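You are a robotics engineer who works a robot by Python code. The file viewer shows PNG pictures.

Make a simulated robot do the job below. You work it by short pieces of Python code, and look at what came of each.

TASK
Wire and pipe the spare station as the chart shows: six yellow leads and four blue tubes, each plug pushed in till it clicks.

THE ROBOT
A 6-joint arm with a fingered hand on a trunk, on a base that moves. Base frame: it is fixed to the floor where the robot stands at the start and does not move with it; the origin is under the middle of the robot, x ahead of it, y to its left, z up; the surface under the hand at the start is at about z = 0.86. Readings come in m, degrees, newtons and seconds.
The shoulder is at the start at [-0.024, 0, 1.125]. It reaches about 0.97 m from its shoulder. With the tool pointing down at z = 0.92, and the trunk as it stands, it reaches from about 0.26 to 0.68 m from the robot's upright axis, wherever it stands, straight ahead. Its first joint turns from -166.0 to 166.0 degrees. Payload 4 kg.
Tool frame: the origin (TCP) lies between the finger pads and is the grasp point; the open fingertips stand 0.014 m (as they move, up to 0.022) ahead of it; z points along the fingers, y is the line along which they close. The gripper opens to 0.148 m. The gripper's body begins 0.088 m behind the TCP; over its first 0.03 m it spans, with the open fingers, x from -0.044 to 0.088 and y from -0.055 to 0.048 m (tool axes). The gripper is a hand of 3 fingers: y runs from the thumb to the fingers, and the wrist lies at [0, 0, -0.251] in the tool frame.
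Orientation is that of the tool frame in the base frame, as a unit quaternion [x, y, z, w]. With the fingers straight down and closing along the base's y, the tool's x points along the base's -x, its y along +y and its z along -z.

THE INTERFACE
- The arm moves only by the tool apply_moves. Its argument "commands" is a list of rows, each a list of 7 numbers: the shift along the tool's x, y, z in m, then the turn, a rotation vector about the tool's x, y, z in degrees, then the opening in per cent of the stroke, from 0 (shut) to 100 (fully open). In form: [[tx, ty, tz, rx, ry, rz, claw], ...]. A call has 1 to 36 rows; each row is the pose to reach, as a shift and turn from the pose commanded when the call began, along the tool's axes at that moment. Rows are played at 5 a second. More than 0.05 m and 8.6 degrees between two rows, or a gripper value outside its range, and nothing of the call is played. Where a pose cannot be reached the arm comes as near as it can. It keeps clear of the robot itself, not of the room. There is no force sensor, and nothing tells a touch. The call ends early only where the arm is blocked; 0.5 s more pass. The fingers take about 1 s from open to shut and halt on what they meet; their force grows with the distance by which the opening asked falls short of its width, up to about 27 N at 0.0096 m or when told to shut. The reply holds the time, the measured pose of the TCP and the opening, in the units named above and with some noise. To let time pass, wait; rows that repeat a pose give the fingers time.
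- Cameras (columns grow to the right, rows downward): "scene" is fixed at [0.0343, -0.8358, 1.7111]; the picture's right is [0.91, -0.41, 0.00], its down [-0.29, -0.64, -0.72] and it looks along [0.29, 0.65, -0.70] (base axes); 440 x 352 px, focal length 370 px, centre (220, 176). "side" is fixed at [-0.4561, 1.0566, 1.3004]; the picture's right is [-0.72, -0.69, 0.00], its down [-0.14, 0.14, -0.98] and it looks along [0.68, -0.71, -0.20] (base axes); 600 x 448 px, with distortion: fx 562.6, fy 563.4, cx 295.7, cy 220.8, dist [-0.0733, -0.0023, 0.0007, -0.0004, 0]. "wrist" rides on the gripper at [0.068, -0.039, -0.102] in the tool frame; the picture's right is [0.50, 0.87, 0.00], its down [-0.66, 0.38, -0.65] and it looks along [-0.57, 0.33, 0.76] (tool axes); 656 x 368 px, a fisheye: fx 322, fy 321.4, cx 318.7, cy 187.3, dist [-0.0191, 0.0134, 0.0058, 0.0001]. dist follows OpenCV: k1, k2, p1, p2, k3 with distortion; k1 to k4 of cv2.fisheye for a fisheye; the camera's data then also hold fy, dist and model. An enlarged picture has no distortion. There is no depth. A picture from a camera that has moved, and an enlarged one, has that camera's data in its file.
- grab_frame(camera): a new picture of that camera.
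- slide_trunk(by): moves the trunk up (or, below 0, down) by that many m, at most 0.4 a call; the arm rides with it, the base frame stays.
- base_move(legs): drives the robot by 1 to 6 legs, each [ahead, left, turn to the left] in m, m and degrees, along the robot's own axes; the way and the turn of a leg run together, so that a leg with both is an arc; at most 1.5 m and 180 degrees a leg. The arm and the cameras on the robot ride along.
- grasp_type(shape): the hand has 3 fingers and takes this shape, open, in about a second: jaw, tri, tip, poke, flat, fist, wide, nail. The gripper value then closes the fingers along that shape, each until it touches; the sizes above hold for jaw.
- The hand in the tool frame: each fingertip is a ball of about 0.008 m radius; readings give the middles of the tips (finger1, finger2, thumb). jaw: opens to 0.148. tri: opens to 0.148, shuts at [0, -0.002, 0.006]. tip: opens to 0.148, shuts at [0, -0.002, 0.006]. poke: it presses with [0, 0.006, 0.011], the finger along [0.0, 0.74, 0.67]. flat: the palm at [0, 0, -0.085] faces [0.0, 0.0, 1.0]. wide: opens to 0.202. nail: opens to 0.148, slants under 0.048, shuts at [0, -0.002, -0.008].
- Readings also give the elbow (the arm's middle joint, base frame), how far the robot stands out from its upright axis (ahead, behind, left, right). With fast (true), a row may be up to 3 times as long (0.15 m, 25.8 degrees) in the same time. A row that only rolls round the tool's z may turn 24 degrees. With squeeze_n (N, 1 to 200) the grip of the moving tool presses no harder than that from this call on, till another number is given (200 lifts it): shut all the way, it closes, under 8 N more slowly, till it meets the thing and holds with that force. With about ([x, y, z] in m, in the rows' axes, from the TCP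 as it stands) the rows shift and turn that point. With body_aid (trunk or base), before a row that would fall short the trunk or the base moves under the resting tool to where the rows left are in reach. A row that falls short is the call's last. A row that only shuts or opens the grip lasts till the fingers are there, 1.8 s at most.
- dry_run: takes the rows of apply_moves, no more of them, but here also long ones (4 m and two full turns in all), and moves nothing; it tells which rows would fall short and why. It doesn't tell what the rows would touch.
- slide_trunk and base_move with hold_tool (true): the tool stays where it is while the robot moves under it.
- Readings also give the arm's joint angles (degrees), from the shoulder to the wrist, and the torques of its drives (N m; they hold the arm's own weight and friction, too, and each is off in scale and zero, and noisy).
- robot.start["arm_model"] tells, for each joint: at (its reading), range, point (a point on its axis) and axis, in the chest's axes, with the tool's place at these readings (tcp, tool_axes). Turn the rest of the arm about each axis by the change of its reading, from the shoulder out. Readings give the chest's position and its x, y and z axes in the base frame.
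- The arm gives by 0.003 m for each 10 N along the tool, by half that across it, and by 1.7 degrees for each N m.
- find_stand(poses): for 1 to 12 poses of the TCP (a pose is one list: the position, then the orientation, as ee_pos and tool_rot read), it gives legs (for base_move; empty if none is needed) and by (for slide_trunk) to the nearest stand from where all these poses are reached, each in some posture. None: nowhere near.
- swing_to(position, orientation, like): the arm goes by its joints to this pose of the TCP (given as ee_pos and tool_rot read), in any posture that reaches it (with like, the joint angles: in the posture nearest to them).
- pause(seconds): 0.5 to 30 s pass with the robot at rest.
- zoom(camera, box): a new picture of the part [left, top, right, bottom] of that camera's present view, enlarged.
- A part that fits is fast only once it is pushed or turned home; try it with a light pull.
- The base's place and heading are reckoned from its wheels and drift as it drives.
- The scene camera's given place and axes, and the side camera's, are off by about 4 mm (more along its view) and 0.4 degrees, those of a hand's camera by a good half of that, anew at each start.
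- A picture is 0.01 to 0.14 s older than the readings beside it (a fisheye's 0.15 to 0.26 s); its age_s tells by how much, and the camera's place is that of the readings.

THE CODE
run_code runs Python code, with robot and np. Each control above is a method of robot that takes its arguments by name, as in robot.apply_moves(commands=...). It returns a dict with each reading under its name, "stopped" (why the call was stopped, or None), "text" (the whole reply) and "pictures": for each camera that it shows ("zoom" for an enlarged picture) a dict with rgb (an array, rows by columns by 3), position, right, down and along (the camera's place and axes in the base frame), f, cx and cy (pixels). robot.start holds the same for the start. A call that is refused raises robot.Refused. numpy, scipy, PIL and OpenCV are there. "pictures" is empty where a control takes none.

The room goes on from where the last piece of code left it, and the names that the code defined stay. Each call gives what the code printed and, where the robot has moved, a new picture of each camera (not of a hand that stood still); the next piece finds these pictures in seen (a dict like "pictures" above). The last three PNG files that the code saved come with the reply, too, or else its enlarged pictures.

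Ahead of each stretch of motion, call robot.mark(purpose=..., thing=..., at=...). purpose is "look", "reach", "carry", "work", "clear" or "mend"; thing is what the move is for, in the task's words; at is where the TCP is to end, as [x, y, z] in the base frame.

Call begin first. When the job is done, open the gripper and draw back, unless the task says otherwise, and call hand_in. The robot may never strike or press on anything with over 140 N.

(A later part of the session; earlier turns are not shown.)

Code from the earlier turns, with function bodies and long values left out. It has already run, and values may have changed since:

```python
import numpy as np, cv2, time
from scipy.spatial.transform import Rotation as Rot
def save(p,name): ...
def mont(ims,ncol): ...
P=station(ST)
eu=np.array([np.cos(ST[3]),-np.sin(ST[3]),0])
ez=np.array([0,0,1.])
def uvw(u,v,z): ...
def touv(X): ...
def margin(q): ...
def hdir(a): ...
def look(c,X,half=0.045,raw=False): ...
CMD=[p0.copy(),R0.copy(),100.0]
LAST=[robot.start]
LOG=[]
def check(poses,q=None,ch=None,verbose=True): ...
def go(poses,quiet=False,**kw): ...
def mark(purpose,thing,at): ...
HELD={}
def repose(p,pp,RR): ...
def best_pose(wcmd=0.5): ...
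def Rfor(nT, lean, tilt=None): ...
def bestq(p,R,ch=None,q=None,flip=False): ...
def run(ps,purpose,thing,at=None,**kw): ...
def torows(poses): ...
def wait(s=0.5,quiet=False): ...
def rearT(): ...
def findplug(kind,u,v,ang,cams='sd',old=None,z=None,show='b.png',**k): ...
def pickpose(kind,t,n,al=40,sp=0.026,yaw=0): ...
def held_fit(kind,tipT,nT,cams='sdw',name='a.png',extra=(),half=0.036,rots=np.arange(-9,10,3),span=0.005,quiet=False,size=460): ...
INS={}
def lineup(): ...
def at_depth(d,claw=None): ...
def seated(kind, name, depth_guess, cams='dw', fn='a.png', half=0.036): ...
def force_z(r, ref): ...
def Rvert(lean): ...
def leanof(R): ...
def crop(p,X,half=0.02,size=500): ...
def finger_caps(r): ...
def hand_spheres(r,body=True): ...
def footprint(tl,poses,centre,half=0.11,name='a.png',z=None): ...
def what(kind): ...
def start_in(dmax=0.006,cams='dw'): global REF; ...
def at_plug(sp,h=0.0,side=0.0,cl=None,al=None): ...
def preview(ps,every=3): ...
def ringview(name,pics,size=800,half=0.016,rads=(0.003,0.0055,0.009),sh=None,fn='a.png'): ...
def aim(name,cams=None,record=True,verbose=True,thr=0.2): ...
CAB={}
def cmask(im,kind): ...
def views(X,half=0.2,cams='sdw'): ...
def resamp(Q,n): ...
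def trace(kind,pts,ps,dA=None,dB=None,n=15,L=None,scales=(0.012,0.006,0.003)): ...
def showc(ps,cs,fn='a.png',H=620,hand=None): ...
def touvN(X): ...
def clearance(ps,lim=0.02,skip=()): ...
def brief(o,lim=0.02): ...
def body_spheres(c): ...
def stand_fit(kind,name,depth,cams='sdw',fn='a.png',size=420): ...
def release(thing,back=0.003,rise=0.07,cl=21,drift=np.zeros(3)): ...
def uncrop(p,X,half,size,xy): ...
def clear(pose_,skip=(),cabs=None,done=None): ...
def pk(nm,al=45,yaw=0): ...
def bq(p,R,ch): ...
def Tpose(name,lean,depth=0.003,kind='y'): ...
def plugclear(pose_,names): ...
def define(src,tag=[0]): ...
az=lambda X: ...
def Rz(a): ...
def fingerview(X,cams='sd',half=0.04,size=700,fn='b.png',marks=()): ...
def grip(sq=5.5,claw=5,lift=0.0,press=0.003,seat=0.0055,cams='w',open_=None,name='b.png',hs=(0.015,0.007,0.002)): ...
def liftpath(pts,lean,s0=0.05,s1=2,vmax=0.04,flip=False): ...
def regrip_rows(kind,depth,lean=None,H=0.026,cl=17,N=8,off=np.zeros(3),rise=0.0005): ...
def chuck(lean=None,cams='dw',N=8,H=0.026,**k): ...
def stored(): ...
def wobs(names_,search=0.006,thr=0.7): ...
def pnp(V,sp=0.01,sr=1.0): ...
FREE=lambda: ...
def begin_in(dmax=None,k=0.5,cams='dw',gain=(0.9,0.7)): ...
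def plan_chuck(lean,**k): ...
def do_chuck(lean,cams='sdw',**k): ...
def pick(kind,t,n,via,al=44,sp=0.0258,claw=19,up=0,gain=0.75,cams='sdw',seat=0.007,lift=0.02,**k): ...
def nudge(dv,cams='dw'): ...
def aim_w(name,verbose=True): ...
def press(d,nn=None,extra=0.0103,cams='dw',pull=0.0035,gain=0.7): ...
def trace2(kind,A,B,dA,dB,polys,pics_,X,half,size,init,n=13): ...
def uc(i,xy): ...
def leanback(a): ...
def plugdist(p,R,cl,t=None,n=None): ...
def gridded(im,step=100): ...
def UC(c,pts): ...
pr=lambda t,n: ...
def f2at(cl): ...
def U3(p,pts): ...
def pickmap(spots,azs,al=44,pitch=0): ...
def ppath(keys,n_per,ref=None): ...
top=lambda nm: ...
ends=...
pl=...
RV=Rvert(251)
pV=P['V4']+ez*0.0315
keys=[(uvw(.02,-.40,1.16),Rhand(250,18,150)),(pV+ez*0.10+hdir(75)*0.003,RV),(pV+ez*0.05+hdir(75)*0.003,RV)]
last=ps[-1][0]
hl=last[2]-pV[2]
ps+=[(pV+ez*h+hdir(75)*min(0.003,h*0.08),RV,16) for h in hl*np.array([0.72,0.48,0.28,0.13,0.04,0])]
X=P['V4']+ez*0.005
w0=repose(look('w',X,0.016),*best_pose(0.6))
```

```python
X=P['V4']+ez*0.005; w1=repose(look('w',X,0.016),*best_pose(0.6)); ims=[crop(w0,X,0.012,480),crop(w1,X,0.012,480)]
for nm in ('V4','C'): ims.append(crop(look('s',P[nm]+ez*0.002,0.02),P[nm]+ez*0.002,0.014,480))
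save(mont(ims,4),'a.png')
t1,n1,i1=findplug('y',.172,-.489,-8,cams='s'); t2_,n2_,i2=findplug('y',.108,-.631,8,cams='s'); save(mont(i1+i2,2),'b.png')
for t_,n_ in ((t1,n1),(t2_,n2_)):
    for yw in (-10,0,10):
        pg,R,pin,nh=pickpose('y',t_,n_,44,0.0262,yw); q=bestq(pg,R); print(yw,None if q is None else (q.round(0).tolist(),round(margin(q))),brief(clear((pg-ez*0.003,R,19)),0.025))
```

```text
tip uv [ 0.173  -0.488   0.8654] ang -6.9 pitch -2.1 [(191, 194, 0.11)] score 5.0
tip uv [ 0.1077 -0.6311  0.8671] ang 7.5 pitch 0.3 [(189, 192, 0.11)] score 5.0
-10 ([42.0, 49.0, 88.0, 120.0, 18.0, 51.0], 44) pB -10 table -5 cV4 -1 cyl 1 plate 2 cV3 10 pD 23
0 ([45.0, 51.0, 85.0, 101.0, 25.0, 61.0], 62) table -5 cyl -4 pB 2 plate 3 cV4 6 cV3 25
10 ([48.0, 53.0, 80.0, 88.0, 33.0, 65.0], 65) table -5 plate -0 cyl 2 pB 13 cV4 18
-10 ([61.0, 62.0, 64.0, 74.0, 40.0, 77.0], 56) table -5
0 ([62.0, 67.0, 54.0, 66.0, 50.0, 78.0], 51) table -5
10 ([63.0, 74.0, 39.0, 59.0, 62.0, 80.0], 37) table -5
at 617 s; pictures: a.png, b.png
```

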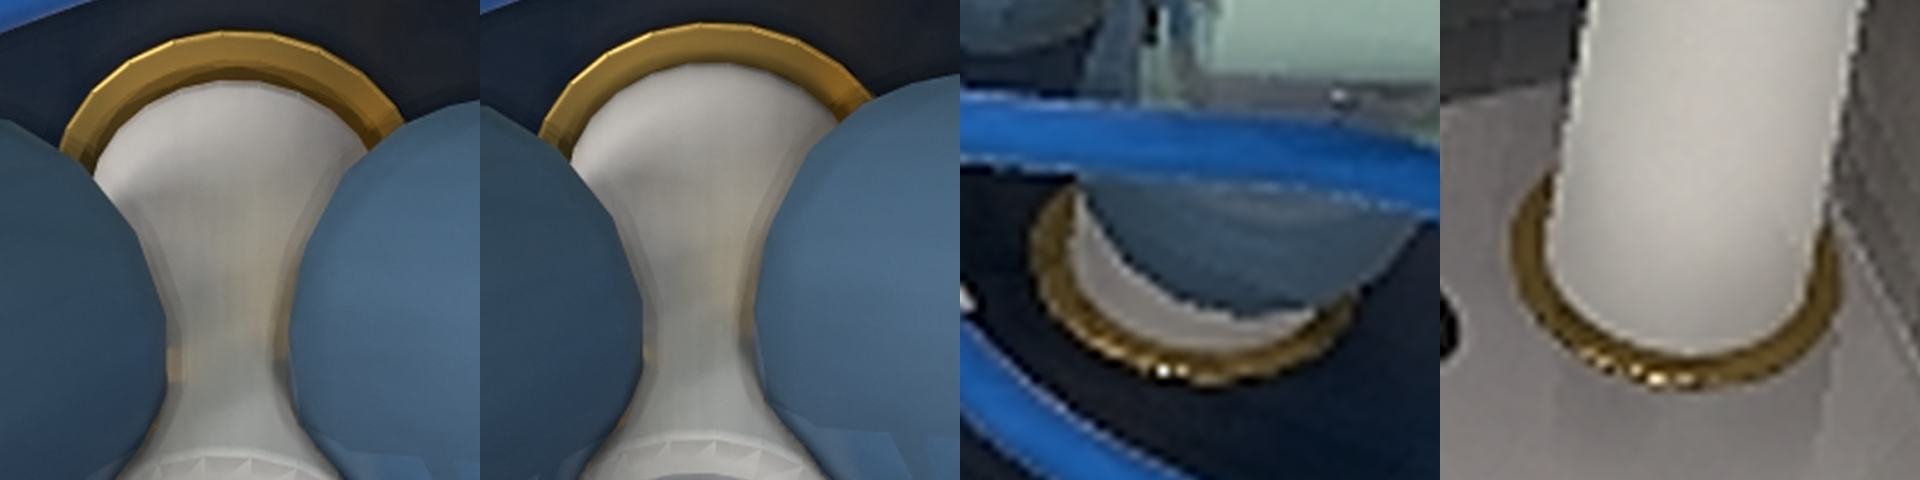

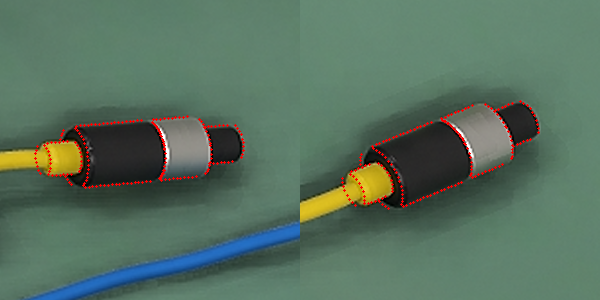

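```python
p,R=CMD[0].copy(),CMD[1].copy(); a=hdir(100)
st=[(p-ez*0.001,R,16),(p,R,16),(p+ez*0.014+a*0.001,R,16),(p+ez*0.04+a*0.003,R,16),(p+ez*0.068+a*0.003,R,16)]
RD=Rvert(232); pD=P['D']+ez*0.031
ps=kpath([(uvw(0,-.30,1.03),Rvert(246)),(uvw(-.001,-.39,1.03),Rvert(235)),(pD+ez*0.062-eu*0.002,RD)],start=st[-1],vmax=0.035)[:-1]
ps+=[(pD+ez*h-eu*o_,RD,16) for h,o_ in ((0.052,0.002),(0.032,0.002),(0.016,0.001),(0.006,0),(0.001,0),(0,0))]
clearance(st+ps,skip=('pV4','pD')); print([touv(x[0]).round(3).tolist() for x in ps])
if run(st,'clear','blue tube plug in V4',quiet=True): r=run(ps,'mend','blue tube plug in D'); wait(0.5,True)
HELD.update(kind='b',name='D'); INS['ref']=LOG[-1]; d,nn=standing('sdw',d0=0.0128); feet(['V4','V3','C'],'d','b.png',ncol=3)
```

```text
clear mm(row): cV1 -9(2) cV3 1(12) cV4 7(16) pV3 9(0) pC 10(16) pB 10(16) V 14(0) cyl 16(16)
[[-0.0, -0.27, 1.015], [-0.0, -0.299, 1.03], [-0.0, -0.332, 1.03], [-0.0, -0.365, 1.03], [-0.001, -0.398, 1.027], [-0.002, -0.413, 1.008], [-0.002, -0.418, 0.99], [-0.002, -0.418, 0.97], [-0.001, -0.418, 0.954], [-0.0, -0.418, 0.944], [-0.0, -0.418, 0.939], [-0.0, -0.418, 0.938]]
rows 5 margin 49 maxstep 4 err 0.0000 q end [ 26.  24.  96.   4.  54. -90.] min|q6| 45
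rows 12 margin 52 maxstep 4 err 0.0000 q end [ 41.  38.  83.   6.  53. -87.] min|q6| 53
t 621.3 stop None uvz [-0.001  -0.4187  0.9394] err(world mm) [-1.1 -0.5  1.9] rot [0.3  0.12 0.17] gap 0.0247
  tips [[18.0, 10.7, 5.6], [-17.1, 9.9, 5.8], [-0.5, -19.7, 6.9]] q [40.7, 38.5, 0.0, 82.7, 6.3, 53.5, -87.2] tq [0.94, -21.4, -0.1, -5.89, 0.08, 0.09, -0.01]
depth 12.85 top leans (u,v deg) [0.8 0.4] [(20, 20, 0.01), (92, 96, 0.02), (138, 148, 0.04)] [[-0.0, 0.0, -0.0], [0.0, 0.0, 0.0], [-0.8, -0.2, -1.3]]
axis in hand [-0.4  0.8]
at 622 s; pictures: scene, wrist, side, a.png, b.png
```

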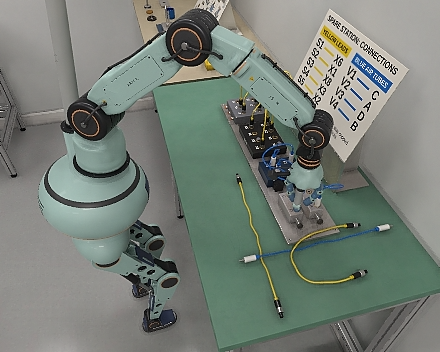

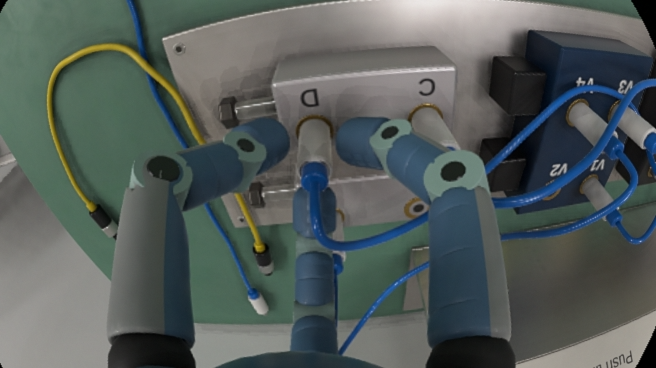

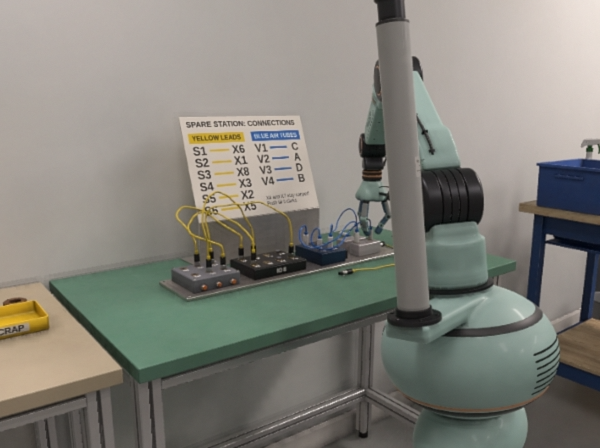

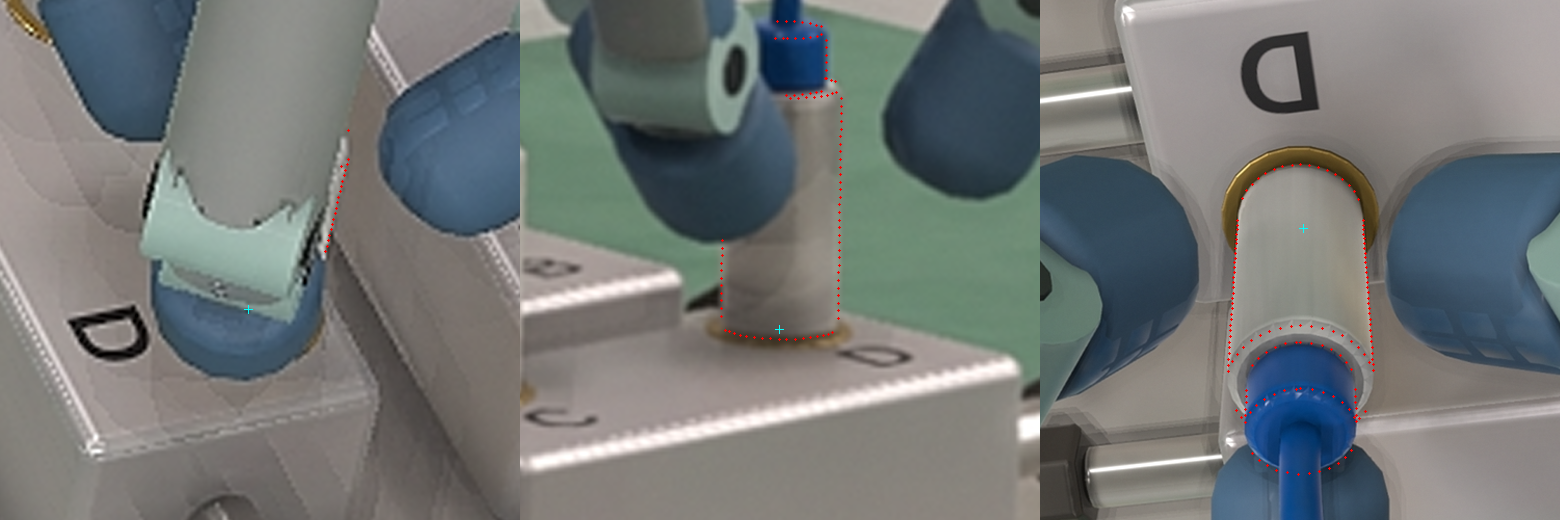

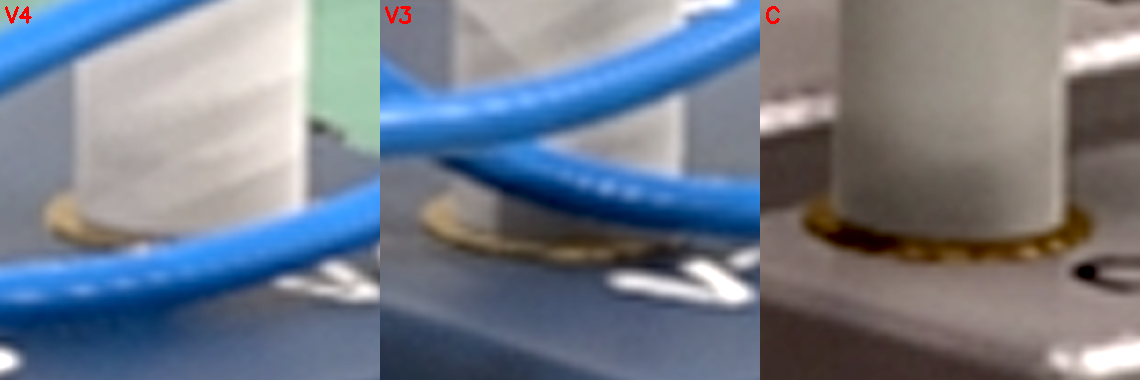

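```python
mark('mend','blue tube plug in D',CMD[0]); go([(CMD[0],CMD[1],2)],squeeze_n=20)
print(press(0.0124,None,cams='sdw')); feet(['D','C'],'d','b.png',ncol=3)
```

```text
t 622.9 stop None uvz [-0.0013 -0.4184  0.9389] err(world mm) [-1.4 -0.2  1.4] rot [0.2  0.16 0.17] gap 0.0104
  tips [[11.3, 6.1, 5.6], [-11.3, 5.7, 5.9], [0.3, -13.2, 6.3]] q [40.7, 38.4, 0.0, 82.8, 6.3, 53.4, -87.2] tq [1.15, -21.07, 0.12, -6.89, -0.05, 0.15, -0.03]
t 624.5 stop None uvz [-6.000e-04 -4.187e-01  9.363e-01] err(world mm) [-0.7 -0.6 10. ] rot [-0.05 -0.11  0.17] gap 0.0115
  tips [[10.6, 6.6, 4.9], [-10.3, 5.8, 4.8], [0.7, -12.0, 4.9]] q [40.7, 38.6, 0.0, 83.1, 6.3, 52.6, -87.2] tq [-1.17, -12.08, -0.13, -1.13, 0.33, 0.0, 0.08]
push force [-1.6 -1.5 17.7] hand moved 2.6
depth 14.00 top leans (u,v deg) [-0.2  1.2] [(77, 77, 0.03), (89, 96, 0.12)] [[0.0, 0.0, -0.0], [0.0, 0.0, 0.0], [-1.9, 0.1, -2.7]]
t 625.6 stop None uvz [ 7.000e-04 -4.185e-01  9.380e-01] err(world mm) [ 0.6 -0.6 -0.6] rot [0.15 0.06 0.06] gap 0.0112
  tips [[10.6, 5.9, 6.5], [-11.1, 6.1, 5.5], [0.6, -13.0, 5.8]] q [40.7, 38.4, 0.0, 83.0, 6.3, 53.1, -87.2] tq [1.36, -23.46, -0.12, -7.25, 0.0, -0.08, 0.09]
pull force [-0.4  0.3 -2.2]
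depth 13.86 top leans (u,v deg) [0.5 0.7] [(16, 16, 0.14), (78, 79, 0.02), (76, 83, 0.05)] [[0.0, 0.0, 0.0], [-0.0, -0.0, -0.0], [0.9, -0.8, -0.1]]
(np.float64(0.014001936187658881), np.float64(0.013864694203137184))
at 626 s; pictures: scene, wrist, side, a.png, b.png
```

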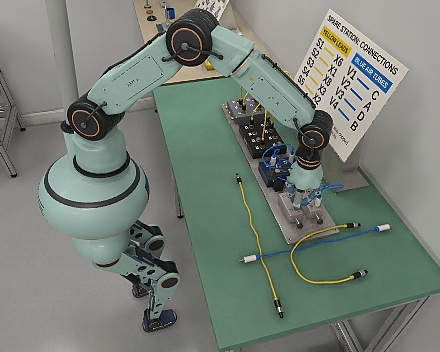

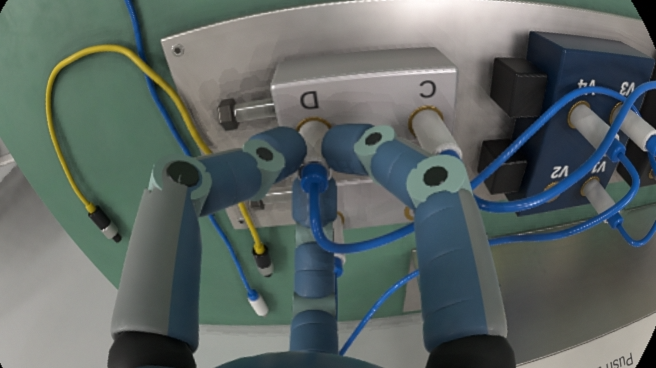

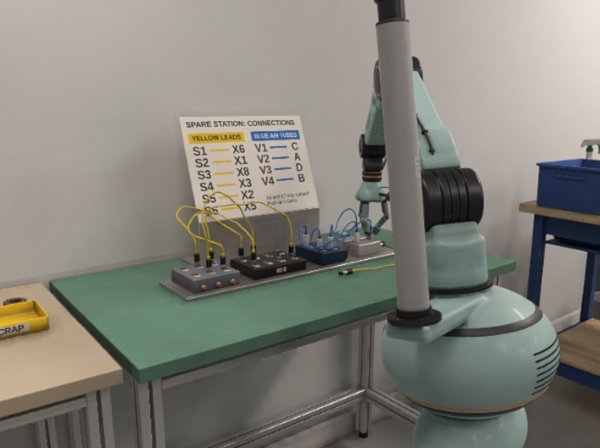

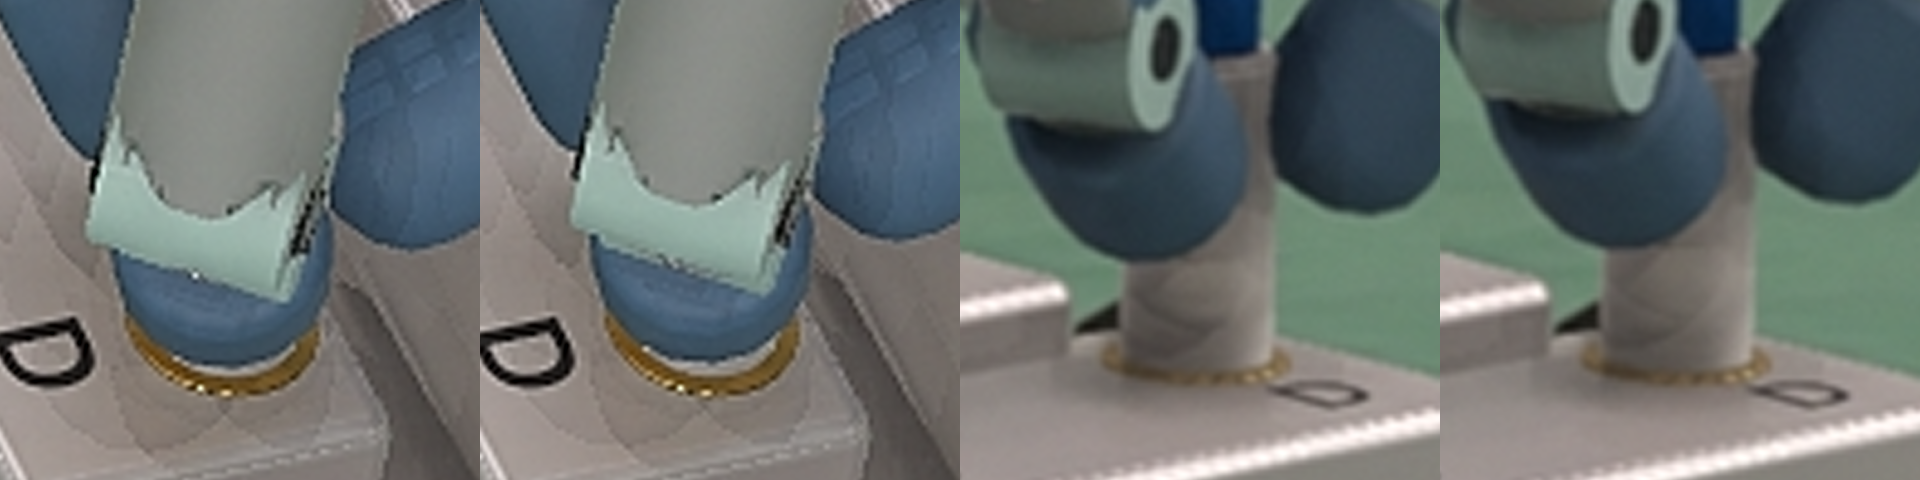

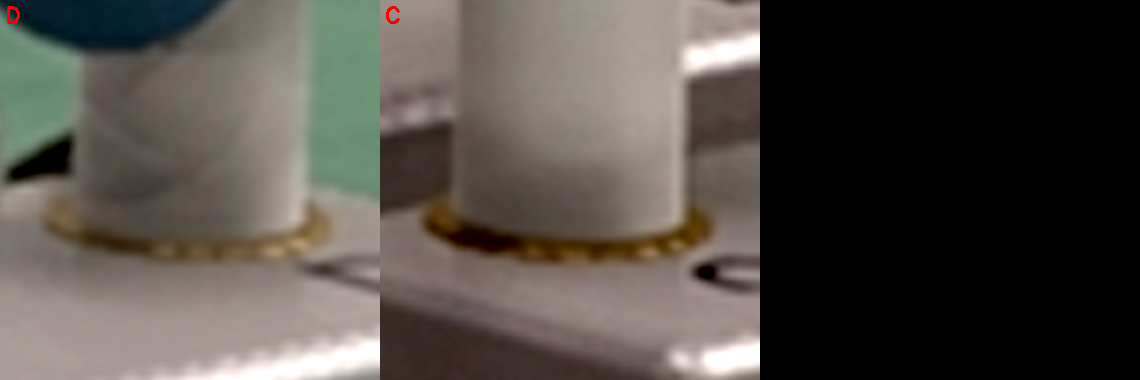

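```python
p,R=CMD[0].copy(),CMD[1].copy(); a=hdir(235)
st=[(p-ez*0.001,R,19),(p,R,19),(p+ez*0.014+a*0.001,R,19),(p+ez*0.04+a*0.010,R,19),(p+ez*0.062+a*0.022,R,19)]
via=[uvw(-.02,-.51,1.02),uvw(.03,-.61,.985)]
ps=leave_reach(st,'y',t2_,n2_,via,al=43,s0=0.04,thing='yellow lead plug')
o=clearance(ps[5:])
if min(v[0] for v in o.values())>0.005:
    r=leave_reach(st,'y',t2_,n2_,via,al=43,s0=0.04,dry=False)
    if r and not r['stopped']: out=take(cams='sw',seat=0.008)
```

```text
rows 38 margin 49 maxstep 6 err 0.0000 q end [63. 64. 57. 67. 51. 77.] min|q6| 51
clear mm(row): cV4 6(0) cV3 7(3) pD 7(2) pB 9(0) pC 9(0) cV1 12(0) cyl 16(0)
forearm mm(row):  | last elbow [-0.28  -0.401  1.236] wrist [-0.113 -0.66   1.075]
clear mm(row): cV3 11(0) pD 17(0)
rows 38 margin 49 maxstep 6 err 0.0000 q end [63. 64. 57. 67. 51. 77.] min|q6| 51
clear mm(row): cV4 6(0) cV3 7(3) pD 7(2) pB 9(0) pC 9(0) cV1 12(0) cyl 16(0)
forearm mm(row):  | last elbow [-0.28  -0.401  1.236] wrist [-0.113 -0.66   1.075]
rows 5 margin 55 maxstep 3 err 0.0000 q end [ 43.  34.  81.   6.  60. -89.] min|q6| 53
rows 33 margin 49 maxstep 6 err 0.0000 q end [63. 64. 57. 67. 51. 77.] min|q6| 51
t 635.0 stop None uvz [ 0.0684 -0.6363  0.9048] err(world mm) [-0.5 -0.1  1. ] rot [0.31 0.07 0.02] gap 0.0291
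  tips [[19.9, 11.7, 5.3], [-20.1, 11.1, 6.2], [-0.6, -21.9, 5.8]] q [63.0, 63.6, 0.0, 56.7, 66.8, 51.2, 77.9] tq [2.43, -25.88, 0.04, -7.71, 0.65, 0.16, 0.05]
hand camera: shift uvz [-0.3 -1.  -0.3] ang 8.1 [(121, 137, 0.07)] score 4.0
rows 7 margin 50 maxstep 2 err 0.0000 q end [62. 68. 54. 68. 50. 76.] min|q6| 50
t 637.2 stop None uvz [ 0.071  -0.6363  0.8753] err(world mm) [-1.5  0.3  3.6] rot [ 0.22  0.17 -0.03] gap 0.0207
  tips [[14.0, 4.8, 2.3], [-13.2, 4.0, 4.2], [-0.2, -13.1, 3.9]] q [62.5, 67.6, 0.0, 53.8, 67.6, 50.7, 76.5] tq [1.87, -22.98, -0.07, -5.33, 0.21, 0.04, 0.02]
table force [-0.8 -0.1  4.3]
t 638.6 stop None uvz [ 0.0714 -0.6366  0.9005] err(world mm) [-1.2 -0.1  0.8] rot [ 0.22  0.17 -0.03] gap 0.0205
  tips [[14.3, 5.7, 4.9], [-13.5, 5.4, 3.5], [-0.2, -13.1, 3.9]] q [62.8, 64.8, 0.0, 54.9, 66.3, 51.6, 78.4] tq [2.21, -25.88, -0.33, -7.1, 0.52, 0.31, 0.03]
tip [  1.6 -19.3  32. ] alpha 43.6 side 2.0 tilt 90.5 sp 27.7 off [ 0.3 -1.3 -1.2] [(88, 124, 0.08), (126, 135, 0.08)] score [3.4, 2.2] shifts [[-0.1, 0.1, -0.2], [0.0, -0.0, 0.0]]
at 639 s; pictures: scene, wrist, side, a.png, b.png
```

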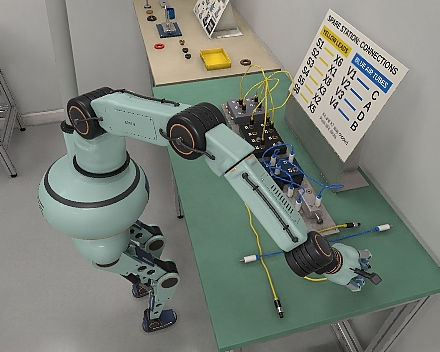

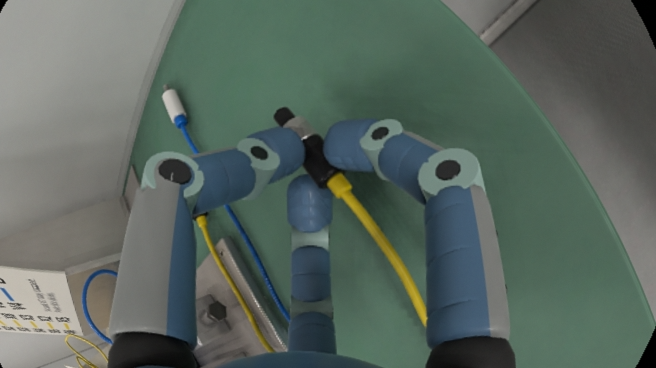

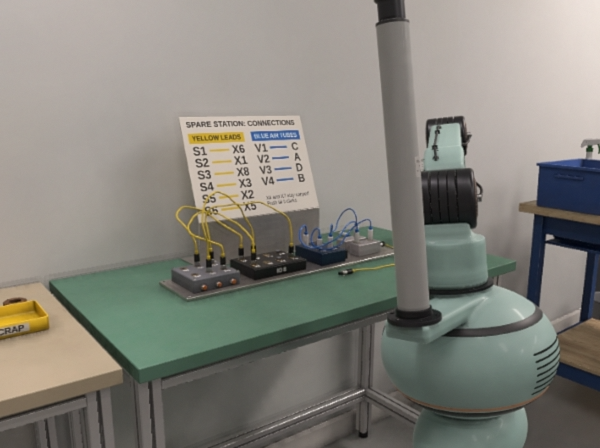

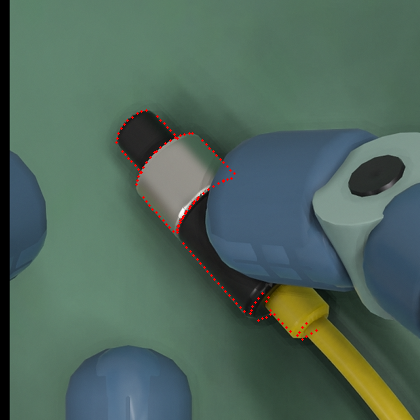

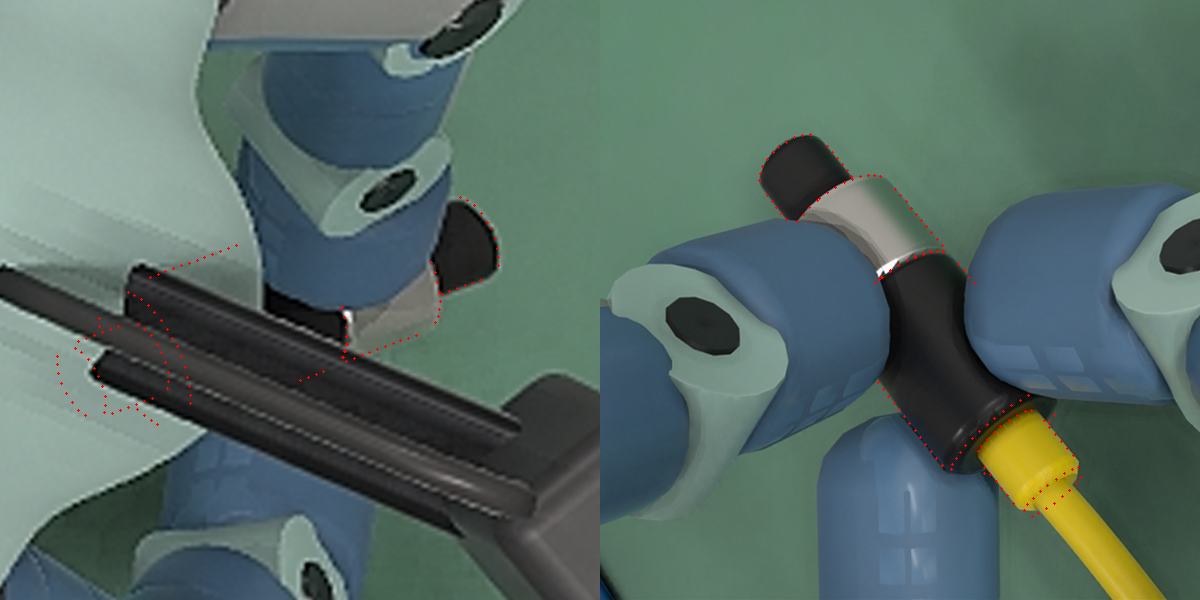

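```python
kA=[(uvw(.03,-.625,.96),Rhand(14,36,183)),(uvw(-.03,-.585,1.05),Rhand(52,18,160)),(uvw(-.005,-.55,1.16),Rhand(105,36,138))]
kB=[(uvw(.04,-.53,1.27),Rhand(130,44,138)),(uvw(.015,-.535,1.335),Rhand(134,43,136)),(uvw(-.09,-.52,1.345),Rhand(130,40,130)),(uvw(-.165,-.38,1.345),Rhand(120,36,118)),(uvw(-.16,-.19,1.325),Rhand(108,34,108)),(uvw(-.124,-.026,1.266),Rhand(102,34,102)),(uvw(-.108,.07,1.185),Rhand(102,32,105)),(uvw(-.085,.16,1.115),Rhand(104,32,110))]
psA=kpath(kA,ref=rearT(),vmax=0.04,wmax=8.2); ok,qA,_=check(psA)
_q=LAST[0]
define('''
def kpath2(keys,start,q0,**k):
    global check
    c0=check
    check=lambda poses,q=None,ch=None,verbose=True: c0(poses,q=q0,ch=ch,verbose=verbose)
    try: return kpath(keys,start=start,**k)
    finally: check=c0
''')
psB=kpath2(kB,psA[-1],qA[-1],ref=rearT(),vmax=0.04,wmax=8.2,jmax=14); ok,qs,_=check(psA+psB); print(len(psA),len(psB)); clearance(psA+psB,0.04); armclear(psA+psB); preview(psA+psB,4); print(qs[::4].round(0))
print(robot.dry_run(commands=torows(psA[::3]+psB[::2]))['text'].split('\n')[0])
```

```text
rows 16 margin 54 maxstep 10 err 0.0000 q end [52. 17. 93. 10. 30. 28.] min|q6| 30
rows 45 margin 21 maxstep 12 err 0.0000 q end [-41.  26.  83. -32.  84. 135.] min|q6| 30
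16 29
clear mm(row): table 31(0)
forearm mm(row):  | last elbow [-0.338  0.037  1.426] wrist [-0.133  0.296  1.316]
0 tip [ 0.101 -0.629  0.909] nose az 7 pitch -2 hand lean 187/44 low 0.899 cam [ 0.03  -0.709  1.028]
4 tip [ 0.034 -0.589  0.989] nose az 19 pitch -25 hand lean 176/24 low 0.992 cam [ 0.028 -0.635  1.143]
8 tip [-0.002 -0.555  1.033] nose az 39 pitch -42 hand lean 151/18 low 1.044 cam [ 0.028 -0.548  1.191]
12 tip [-0.005 -0.538  1.087] nose az 50 pitch -58 hand lean 137/29 low 1.101 cam [ 0.011 -0.465  1.229]
16 tip [ 0.019 -0.53   1.128] nose az 52 pitch -69 hand lean 138/37 low 1.142 cam [ 0.014 -0.426  1.25 ]
20 tip [ 0.033 -0.53   1.265] nose az 43 pitch -85 hand lean 137/44 low 1.278 cam [ 1.000e-03 -4.010e-01  1.355e+00]
24 tip [-0.109 -0.5    1.295] nose az 107 pitch -85 hand lean 128/39 low 1.309 cam [-0.119 -0.371  1.391]
28 tip [-0.17  -0.354  1.295] nose az 112 pitch -82 hand lean 117/36 low 1.310 cam [-0.153 -0.23   1.396]
32 tip [-0.163 -0.196  1.278] nose az 98 pitch -80 hand lean 109/34 low 1.294 cam [-0.127 -0.08   1.383]
36 tip [-0.131 -0.049  1.232] nose az 91 pitch -80 hand lean 102/34 low 1.248 cam [-0.083  0.063  1.337]
40 tip [-0.108  0.077  1.139] nose az 86 pitch -78 hand lean 105/32 low 1.155 cam [-0.061  0.184  1.249]
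44 tip [-0.083  0.171  1.066] nose az 81 pitch -77 hand lean 110/32 low 1.082 cam [-0.045  0.279  1.179]
[[ 63.  61.  58.  63.  50.  79.]
 [ 60.  42.  70.  31.  50.  83.]
 [ 56.  31.  78.  15.  49.  66.]
 [ 53.  20.  90.  10.  36.  42.]
 [ 50.  17.  91.   7.  30.  28.]
 [ 49.  12.  78.   3.  42.   8.]
 [ 57.  -4.  92.   2.  49.   6.]
 [ 37. -21. 105. -18.  62.  39.]
 [ -2. -21. 105. -34.  84.  85.]
 [-26.  -5.  98. -35.  94. 114.]
 [-36.  11.  93. -32.  88. 129.]
 [-41.  26.  83. -32.  84. 135.]]
would fall short: row 12, 13, 14, 15, 16, 17, 18, 19, 20, 21 (row 12: the arm would meet the robot's body; short by 0.006 m and 0.0 degrees; another posture of the arm reaches the last pose; with body_aid the robot looks for a place from which the rows are in reach)
at 639 s; pictures: scene, wrist, side
```

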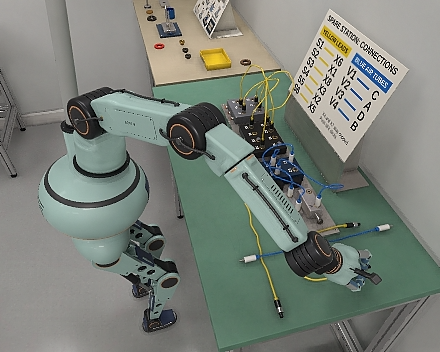

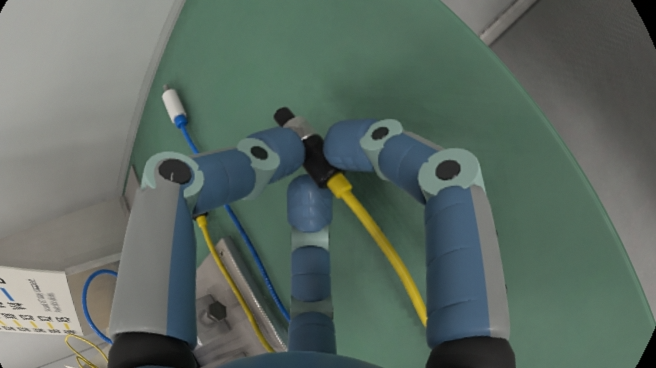

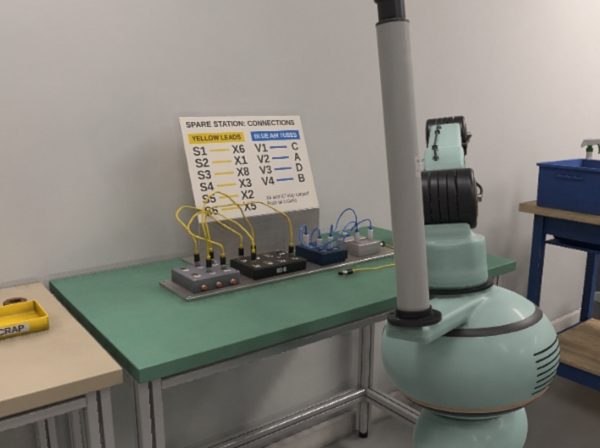

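```python
kB=[(uvw(.04,-.53,1.27),Rhand(128,44,138)),(uvw(.015,-.535,1.33),Rhand(128,42,132)),(uvw(-.08,-.525,1.338),Rhand(112,35,114)),(uvw(-.135,-.39,1.335),Rhand(98,31,96)),(uvw(-.14,-.19,1.32),Rhand(95,32,94)),(uvw(-.12,-.026,1.266),Rhand(97,34,97)),(uvw(-.108,.07,1.185),Rhand(100,32,103)),(uvw(-.085,.16,1.115),Rhand(104,32,110))]
psB=kpath2(kB,psA[-1],qA[-1],ref=rearT(),vmax=0.04,wmax=8.2,jmax=14); ok,qs,_=check(psA+psB); print(len(psA),len(psB)); clearance(psA+psB,0.04); preview(psB,4); print(qs[16::4].round(0))
print(robot.dry_run(commands=torows(psA[1::3]+psB))['text'].split('\n')[0])
```

```text
rows 45 margin 18 maxstep 10 err 0.0000 q end [-41.  26.  83. -32.  84. 135.] min|q6| 30
16 29
clear mm(row): table 31(0)
0 tip [ 0.019 -0.53   1.128] nose az 52 pitch -68 hand lean 138/37 low 1.142 cam [ 0.014 -0.427  1.251]
4 tip [ 0.032 -0.529  1.265] nose az 46 pitch -84 hand lean 135/43 low 1.278 cam [ 0.006 -0.4    1.358]
8 tip [-0.099 -0.492  1.289] nose az 93 pitch -79 hand lean 107/33 low 1.304 cam [-0.058 -0.379  1.396]
12 tip [-0.14  -0.343  1.285] nose az 93 pitch -77 hand lean 94/31 low 1.301 cam [-0.077 -0.243  1.394]
16 tip [-0.14  -0.189  1.272] nose az 88 pitch -78 hand lean 94/32 low 1.288 cam [-0.076 -0.089  1.38 ]
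20 tip [-0.123 -0.044  1.229] nose az 86 pitch -80 hand lean 96/34 low 1.245 cam [-0.063  0.062  1.334]
24 tip [-0.107  0.079  1.137] nose az 84 pitch -78 hand lean 103/32 low 1.153 cam [-0.057  0.185  1.247]
28 tip [-0.083  0.171  1.066] nose az 81 pitch -77 hand lean 110/32 low 1.082 cam [-0.045  0.279  1.179]
[[ 50.  17.  91.   8.  31.  28.]
 [ 49.  12.  77.   0.  43.  13.]
 [ 48.   3.  81. -14.  64.  39.]
 [ 28. -10.  93. -25.  78.  67.]
 [ -1. -12.  97. -32.  91.  96.]
 [-24.  -1.  94. -33.  97. 118.]
 [-35.  12.  92. -31.  89. 131.]
 [-41.  26.  83. -32.  84. 135.]]
every row is in reach
at 639 s; pictures: scene, wrist, side
```

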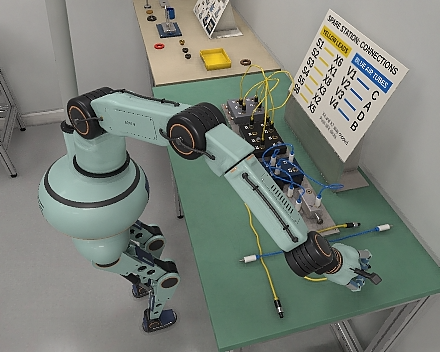

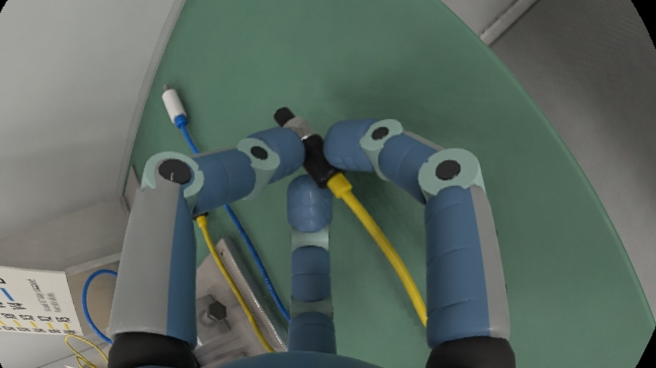

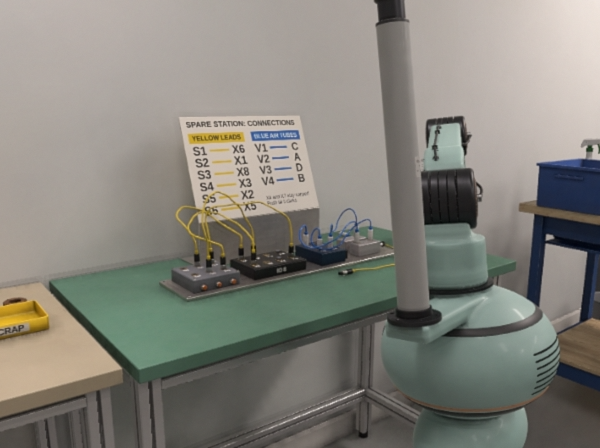

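```python
r=run(psA,'carry','yellow lead plug to S1',at=P['S1']+ez*0.04)
held_fit('y',HELD['tip'],HELD['n'],cams='sw',name='b.png')
vs=views(uvw(.03,-.54,1.0),0.22,'s'); showc(vs,[],'a.png',H=700)
```

```text
rows 16 margin 54 maxstep 10 err 0.0000 q end [52. 17. 93. 10. 30. 28.] min|q6| 30
t 642.1 stop None uvz [-0.0065 -0.5382  1.15  ] err(world mm) [-1.2  0.6  0.8] rot [-0.1  -0.3   0.16] gap 0.0201
  tips [[14.3, 5.7, 4.9], [-13.5, 5.4, 3.5], [-0.2, -13.1, 3.9]] q [51.7, 16.8, 0.0, 92.5, 10.3, 30.0, 27.3] tq [1.85, -16.28, -0.11, -8.2, 0.17, -0.58, 0.03]
tip [  2.7 -20.6  31. ] alpha 47.0 side 4.0 tilt 27.4 sp 28.1 off [ 0.  -0.8 -0.9] [(104, 122, 0.08), (127, 136, 0.05)] score [4.1, 3.3] shifts [[1.4, 0.1, 1.2], [-0.0, -0.0, -0.0]]
at 642 s; pictures: scene, wrist, side, b.png, a.png
```

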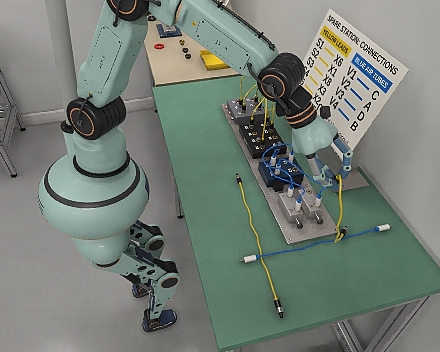

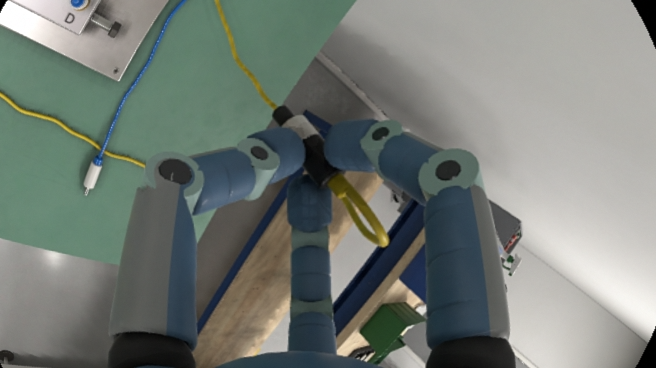

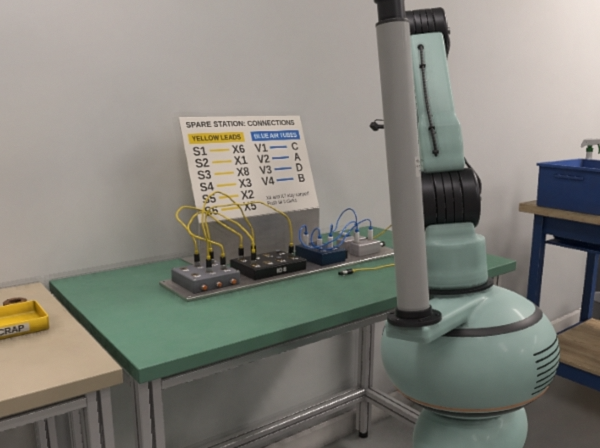

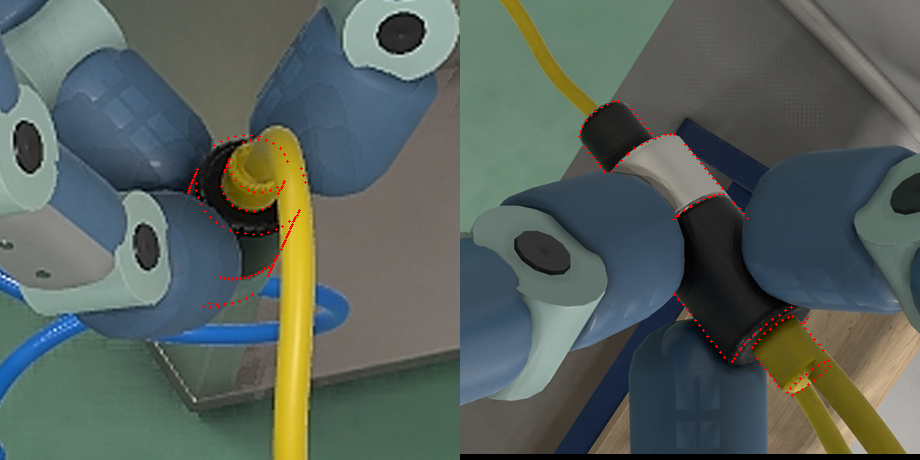

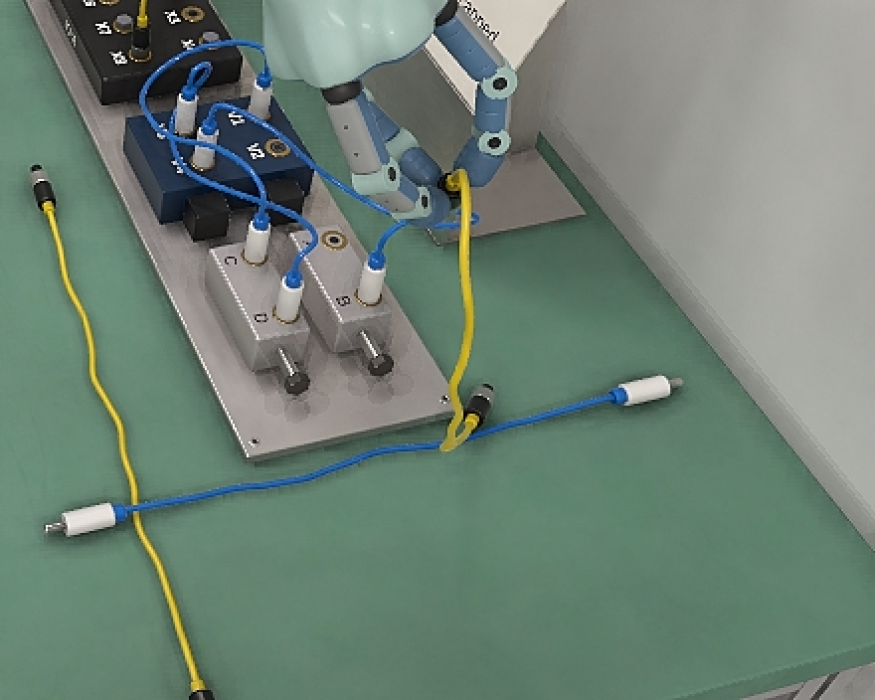

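```python
wait(0.5,True); held_fit('y',HELD['tip'],HELD['n'],cams='sw',name=None,rots=(-2,0,2),span=0.002); wa=HELD['pics']['w']['rgb'].copy()
wait(1.0,True); held_fit('y',HELD['tip'],HELD['n'],cams='sw',name=None,rots=(-2,0,2),span=0.002); wb=HELD['pics']['w']['rgb'].copy(); print(LAST[0]['fingertips'])
save(np.concatenate([wa,wb],1),'a.png')
```

```text
tip [  2.7 -20.5  31.1] alpha 46.7 side 3.9 tilt 27.2 sp 28.0 off [ 0.1 -0.9 -1. ] [(103, 122, 0.09), (133, 136, 0.06)] score [4.3, 3.1] shifts [[1.4, -0.3, 0.9], [-0.0, -0.0, -0.0]]
tip [  2.8 -20.5  31. ] alpha 46.7 side 4.0 tilt 27.3 sp 28.0 off [ 0.1 -0.9 -1. ] [(104, 122, 0.09), (133, 136, 0.06)] score [4.2, 3.1] shifts [[1.4, -0.3, 0.9], [-0.0, -0.0, -0.0]]
[[0.0143, 0.0057, 0.0049], [-0.0135, 0.0054, 0.0035], [-0.0002, -0.0131, 0.0039]]
at 644 s; pictures: scene, wrist, side, a.png
```

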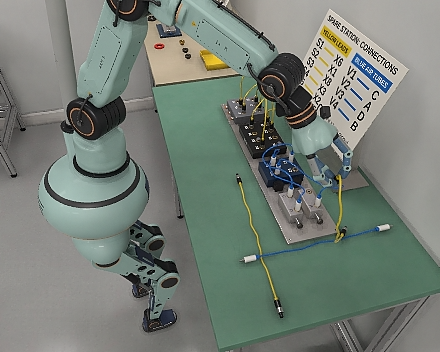

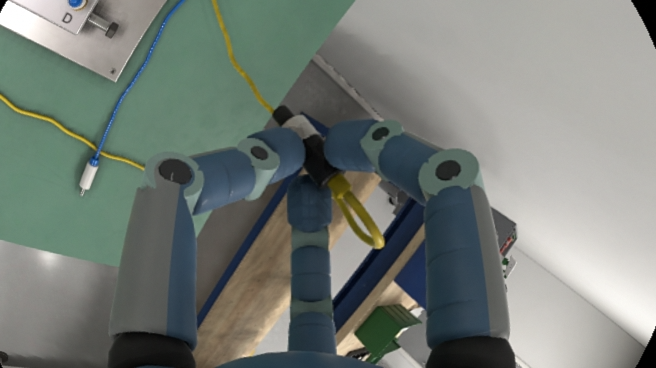

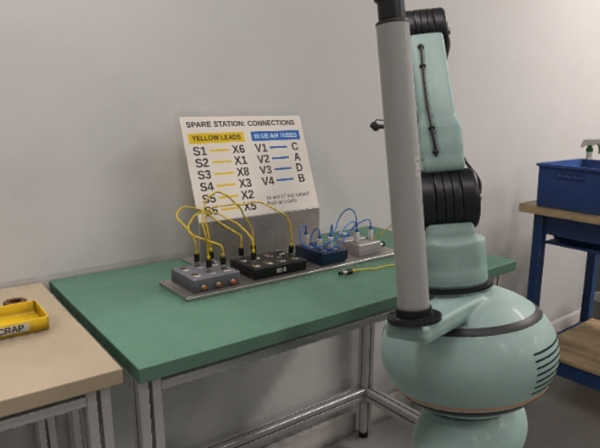

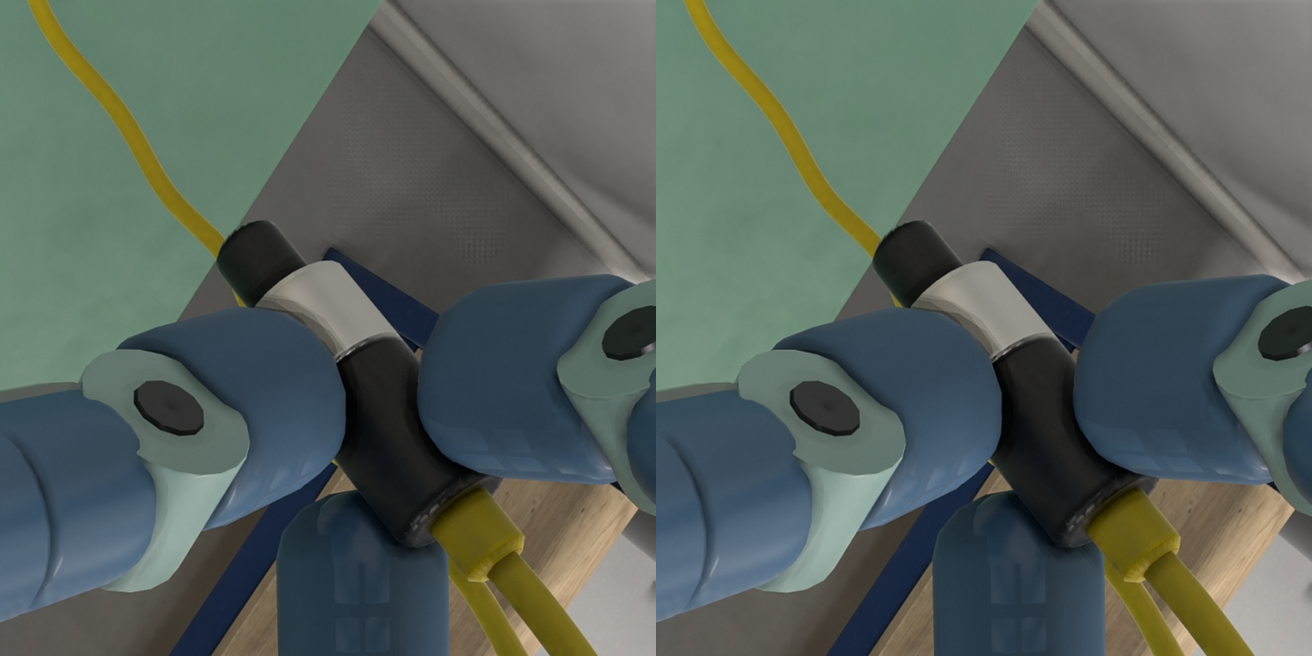

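```python
nT=HELD['n']; up_=lambda L_,k=0: Rot.from_rotvec(np.cross(ez,hdir(L_))*np.radians(k)).as_matrix()@Rfor(nT,L_)
kB=[(uvw(.04,-.53,1.25),up_(134,0)),(uvw(.025,-.535,1.325),up_(130,2)),(uvw(-.07,-.53,1.335),up_(110,1)),(uvw(-.12,-.40,1.33),up_(96,0)),(uvw(-.13,-.19,1.315),up_(104,-3)),(uvw(-.132,-.03,1.266),up_(118,-4)),(uvw(-.115,.07,1.185),up_(118,-8)),(uvw(-.085,.16,1.115),up_(114,-12))]
psB=kpath(kB,ref=rearT(),vmax=0.042,wmax=8.2,jmax=14); ok,qs,_=check(psB); clearance(psB,0.04); preview(psB,3); print(qs[::3].round(0))
print(robot.dry_run(commands=torows(psB))['text'].split('\n')[0])
```

```text
rows 29 margin 21 maxstep 10 err 0.0000 q end [-41.  28.  80. -32.  90. 126.] min|q6| 29
clear mm(row): 
0 tip [ 0.017 -0.529  1.119] nose az 57 pitch -66 hand lean 136/37 low 1.133 cam [ 0.014 -0.426  1.24 ]
3 tip [ 0.039 -0.528  1.175] nose az 70 pitch -86 hand lean 127/45 low 1.188 cam [ 0.025 -0.394  1.259]
6 tip [ 0.012 -0.537  1.279] nose az -46 pitch -88 hand lean 119/49 low 1.291 cam [ 0.012 -0.396  1.351]
9 tip [-0.087 -0.507  1.284] nose az -90 pitch -89 hand lean 96/48 low 1.297 cam [-0.031 -0.378  1.359]
12 tip [-0.122 -0.389  1.279] nose az 87 pitch -90 hand lean 88/47 low 1.292 cam [-0.049 -0.27   1.356]
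15 tip [-0.129 -0.265  1.272] nose az 98 pitch -88 hand lean 90/45 low 1.286 cam [-0.061 -0.145  1.352]
18 tip [-0.132 -0.142  1.257] nose az 108 pitch -87 hand lean 100/44 low 1.270 cam [-0.086 -0.014  1.339]
21 tip [-0.134 -0.026  1.216] nose az 118 pitch -86 hand lean 110/43 low 1.229 cam [-0.109  0.107  1.299]
24 tip [-0.119  0.071  1.14 ] nose az 118 pitch -82 hand lean 109/39 low 1.154 cam [-0.093  0.199  1.23 ]
27 tip [-0.093  0.16   1.073] nose az 114 pitch -78 hand lean 104/35 low 1.088 cam [-0.055  0.28   1.17 ]
28 tip [-0.089  0.169  1.066] nose az 114 pitch -78 hand lean 104/35 low 1.081 cam [-0.05   0.289  1.164]
[[ 50.  17.  92.   5.  29.  30.]
 [ 44.  15.  88. -19.  30.  32.]
 [ 44.  10.  80. -24.  43.  36.]
 [ 39.   3.  88. -39.  60.  63.]
 [ 24.  -5.  96. -44.  75.  82.]
 [  4.  -9. 100. -44.  87.  94.]
 [-17.  -9. 102. -44.  94. 104.]
 [-34.  -3. 103. -43.  94. 113.]
 [-40.  11.  97. -38.  90. 121.]
 [-41.  27.  82. -33.  90. 126.]]
every row is in reach
at 644 s; pictures: scene, wrist, side
```

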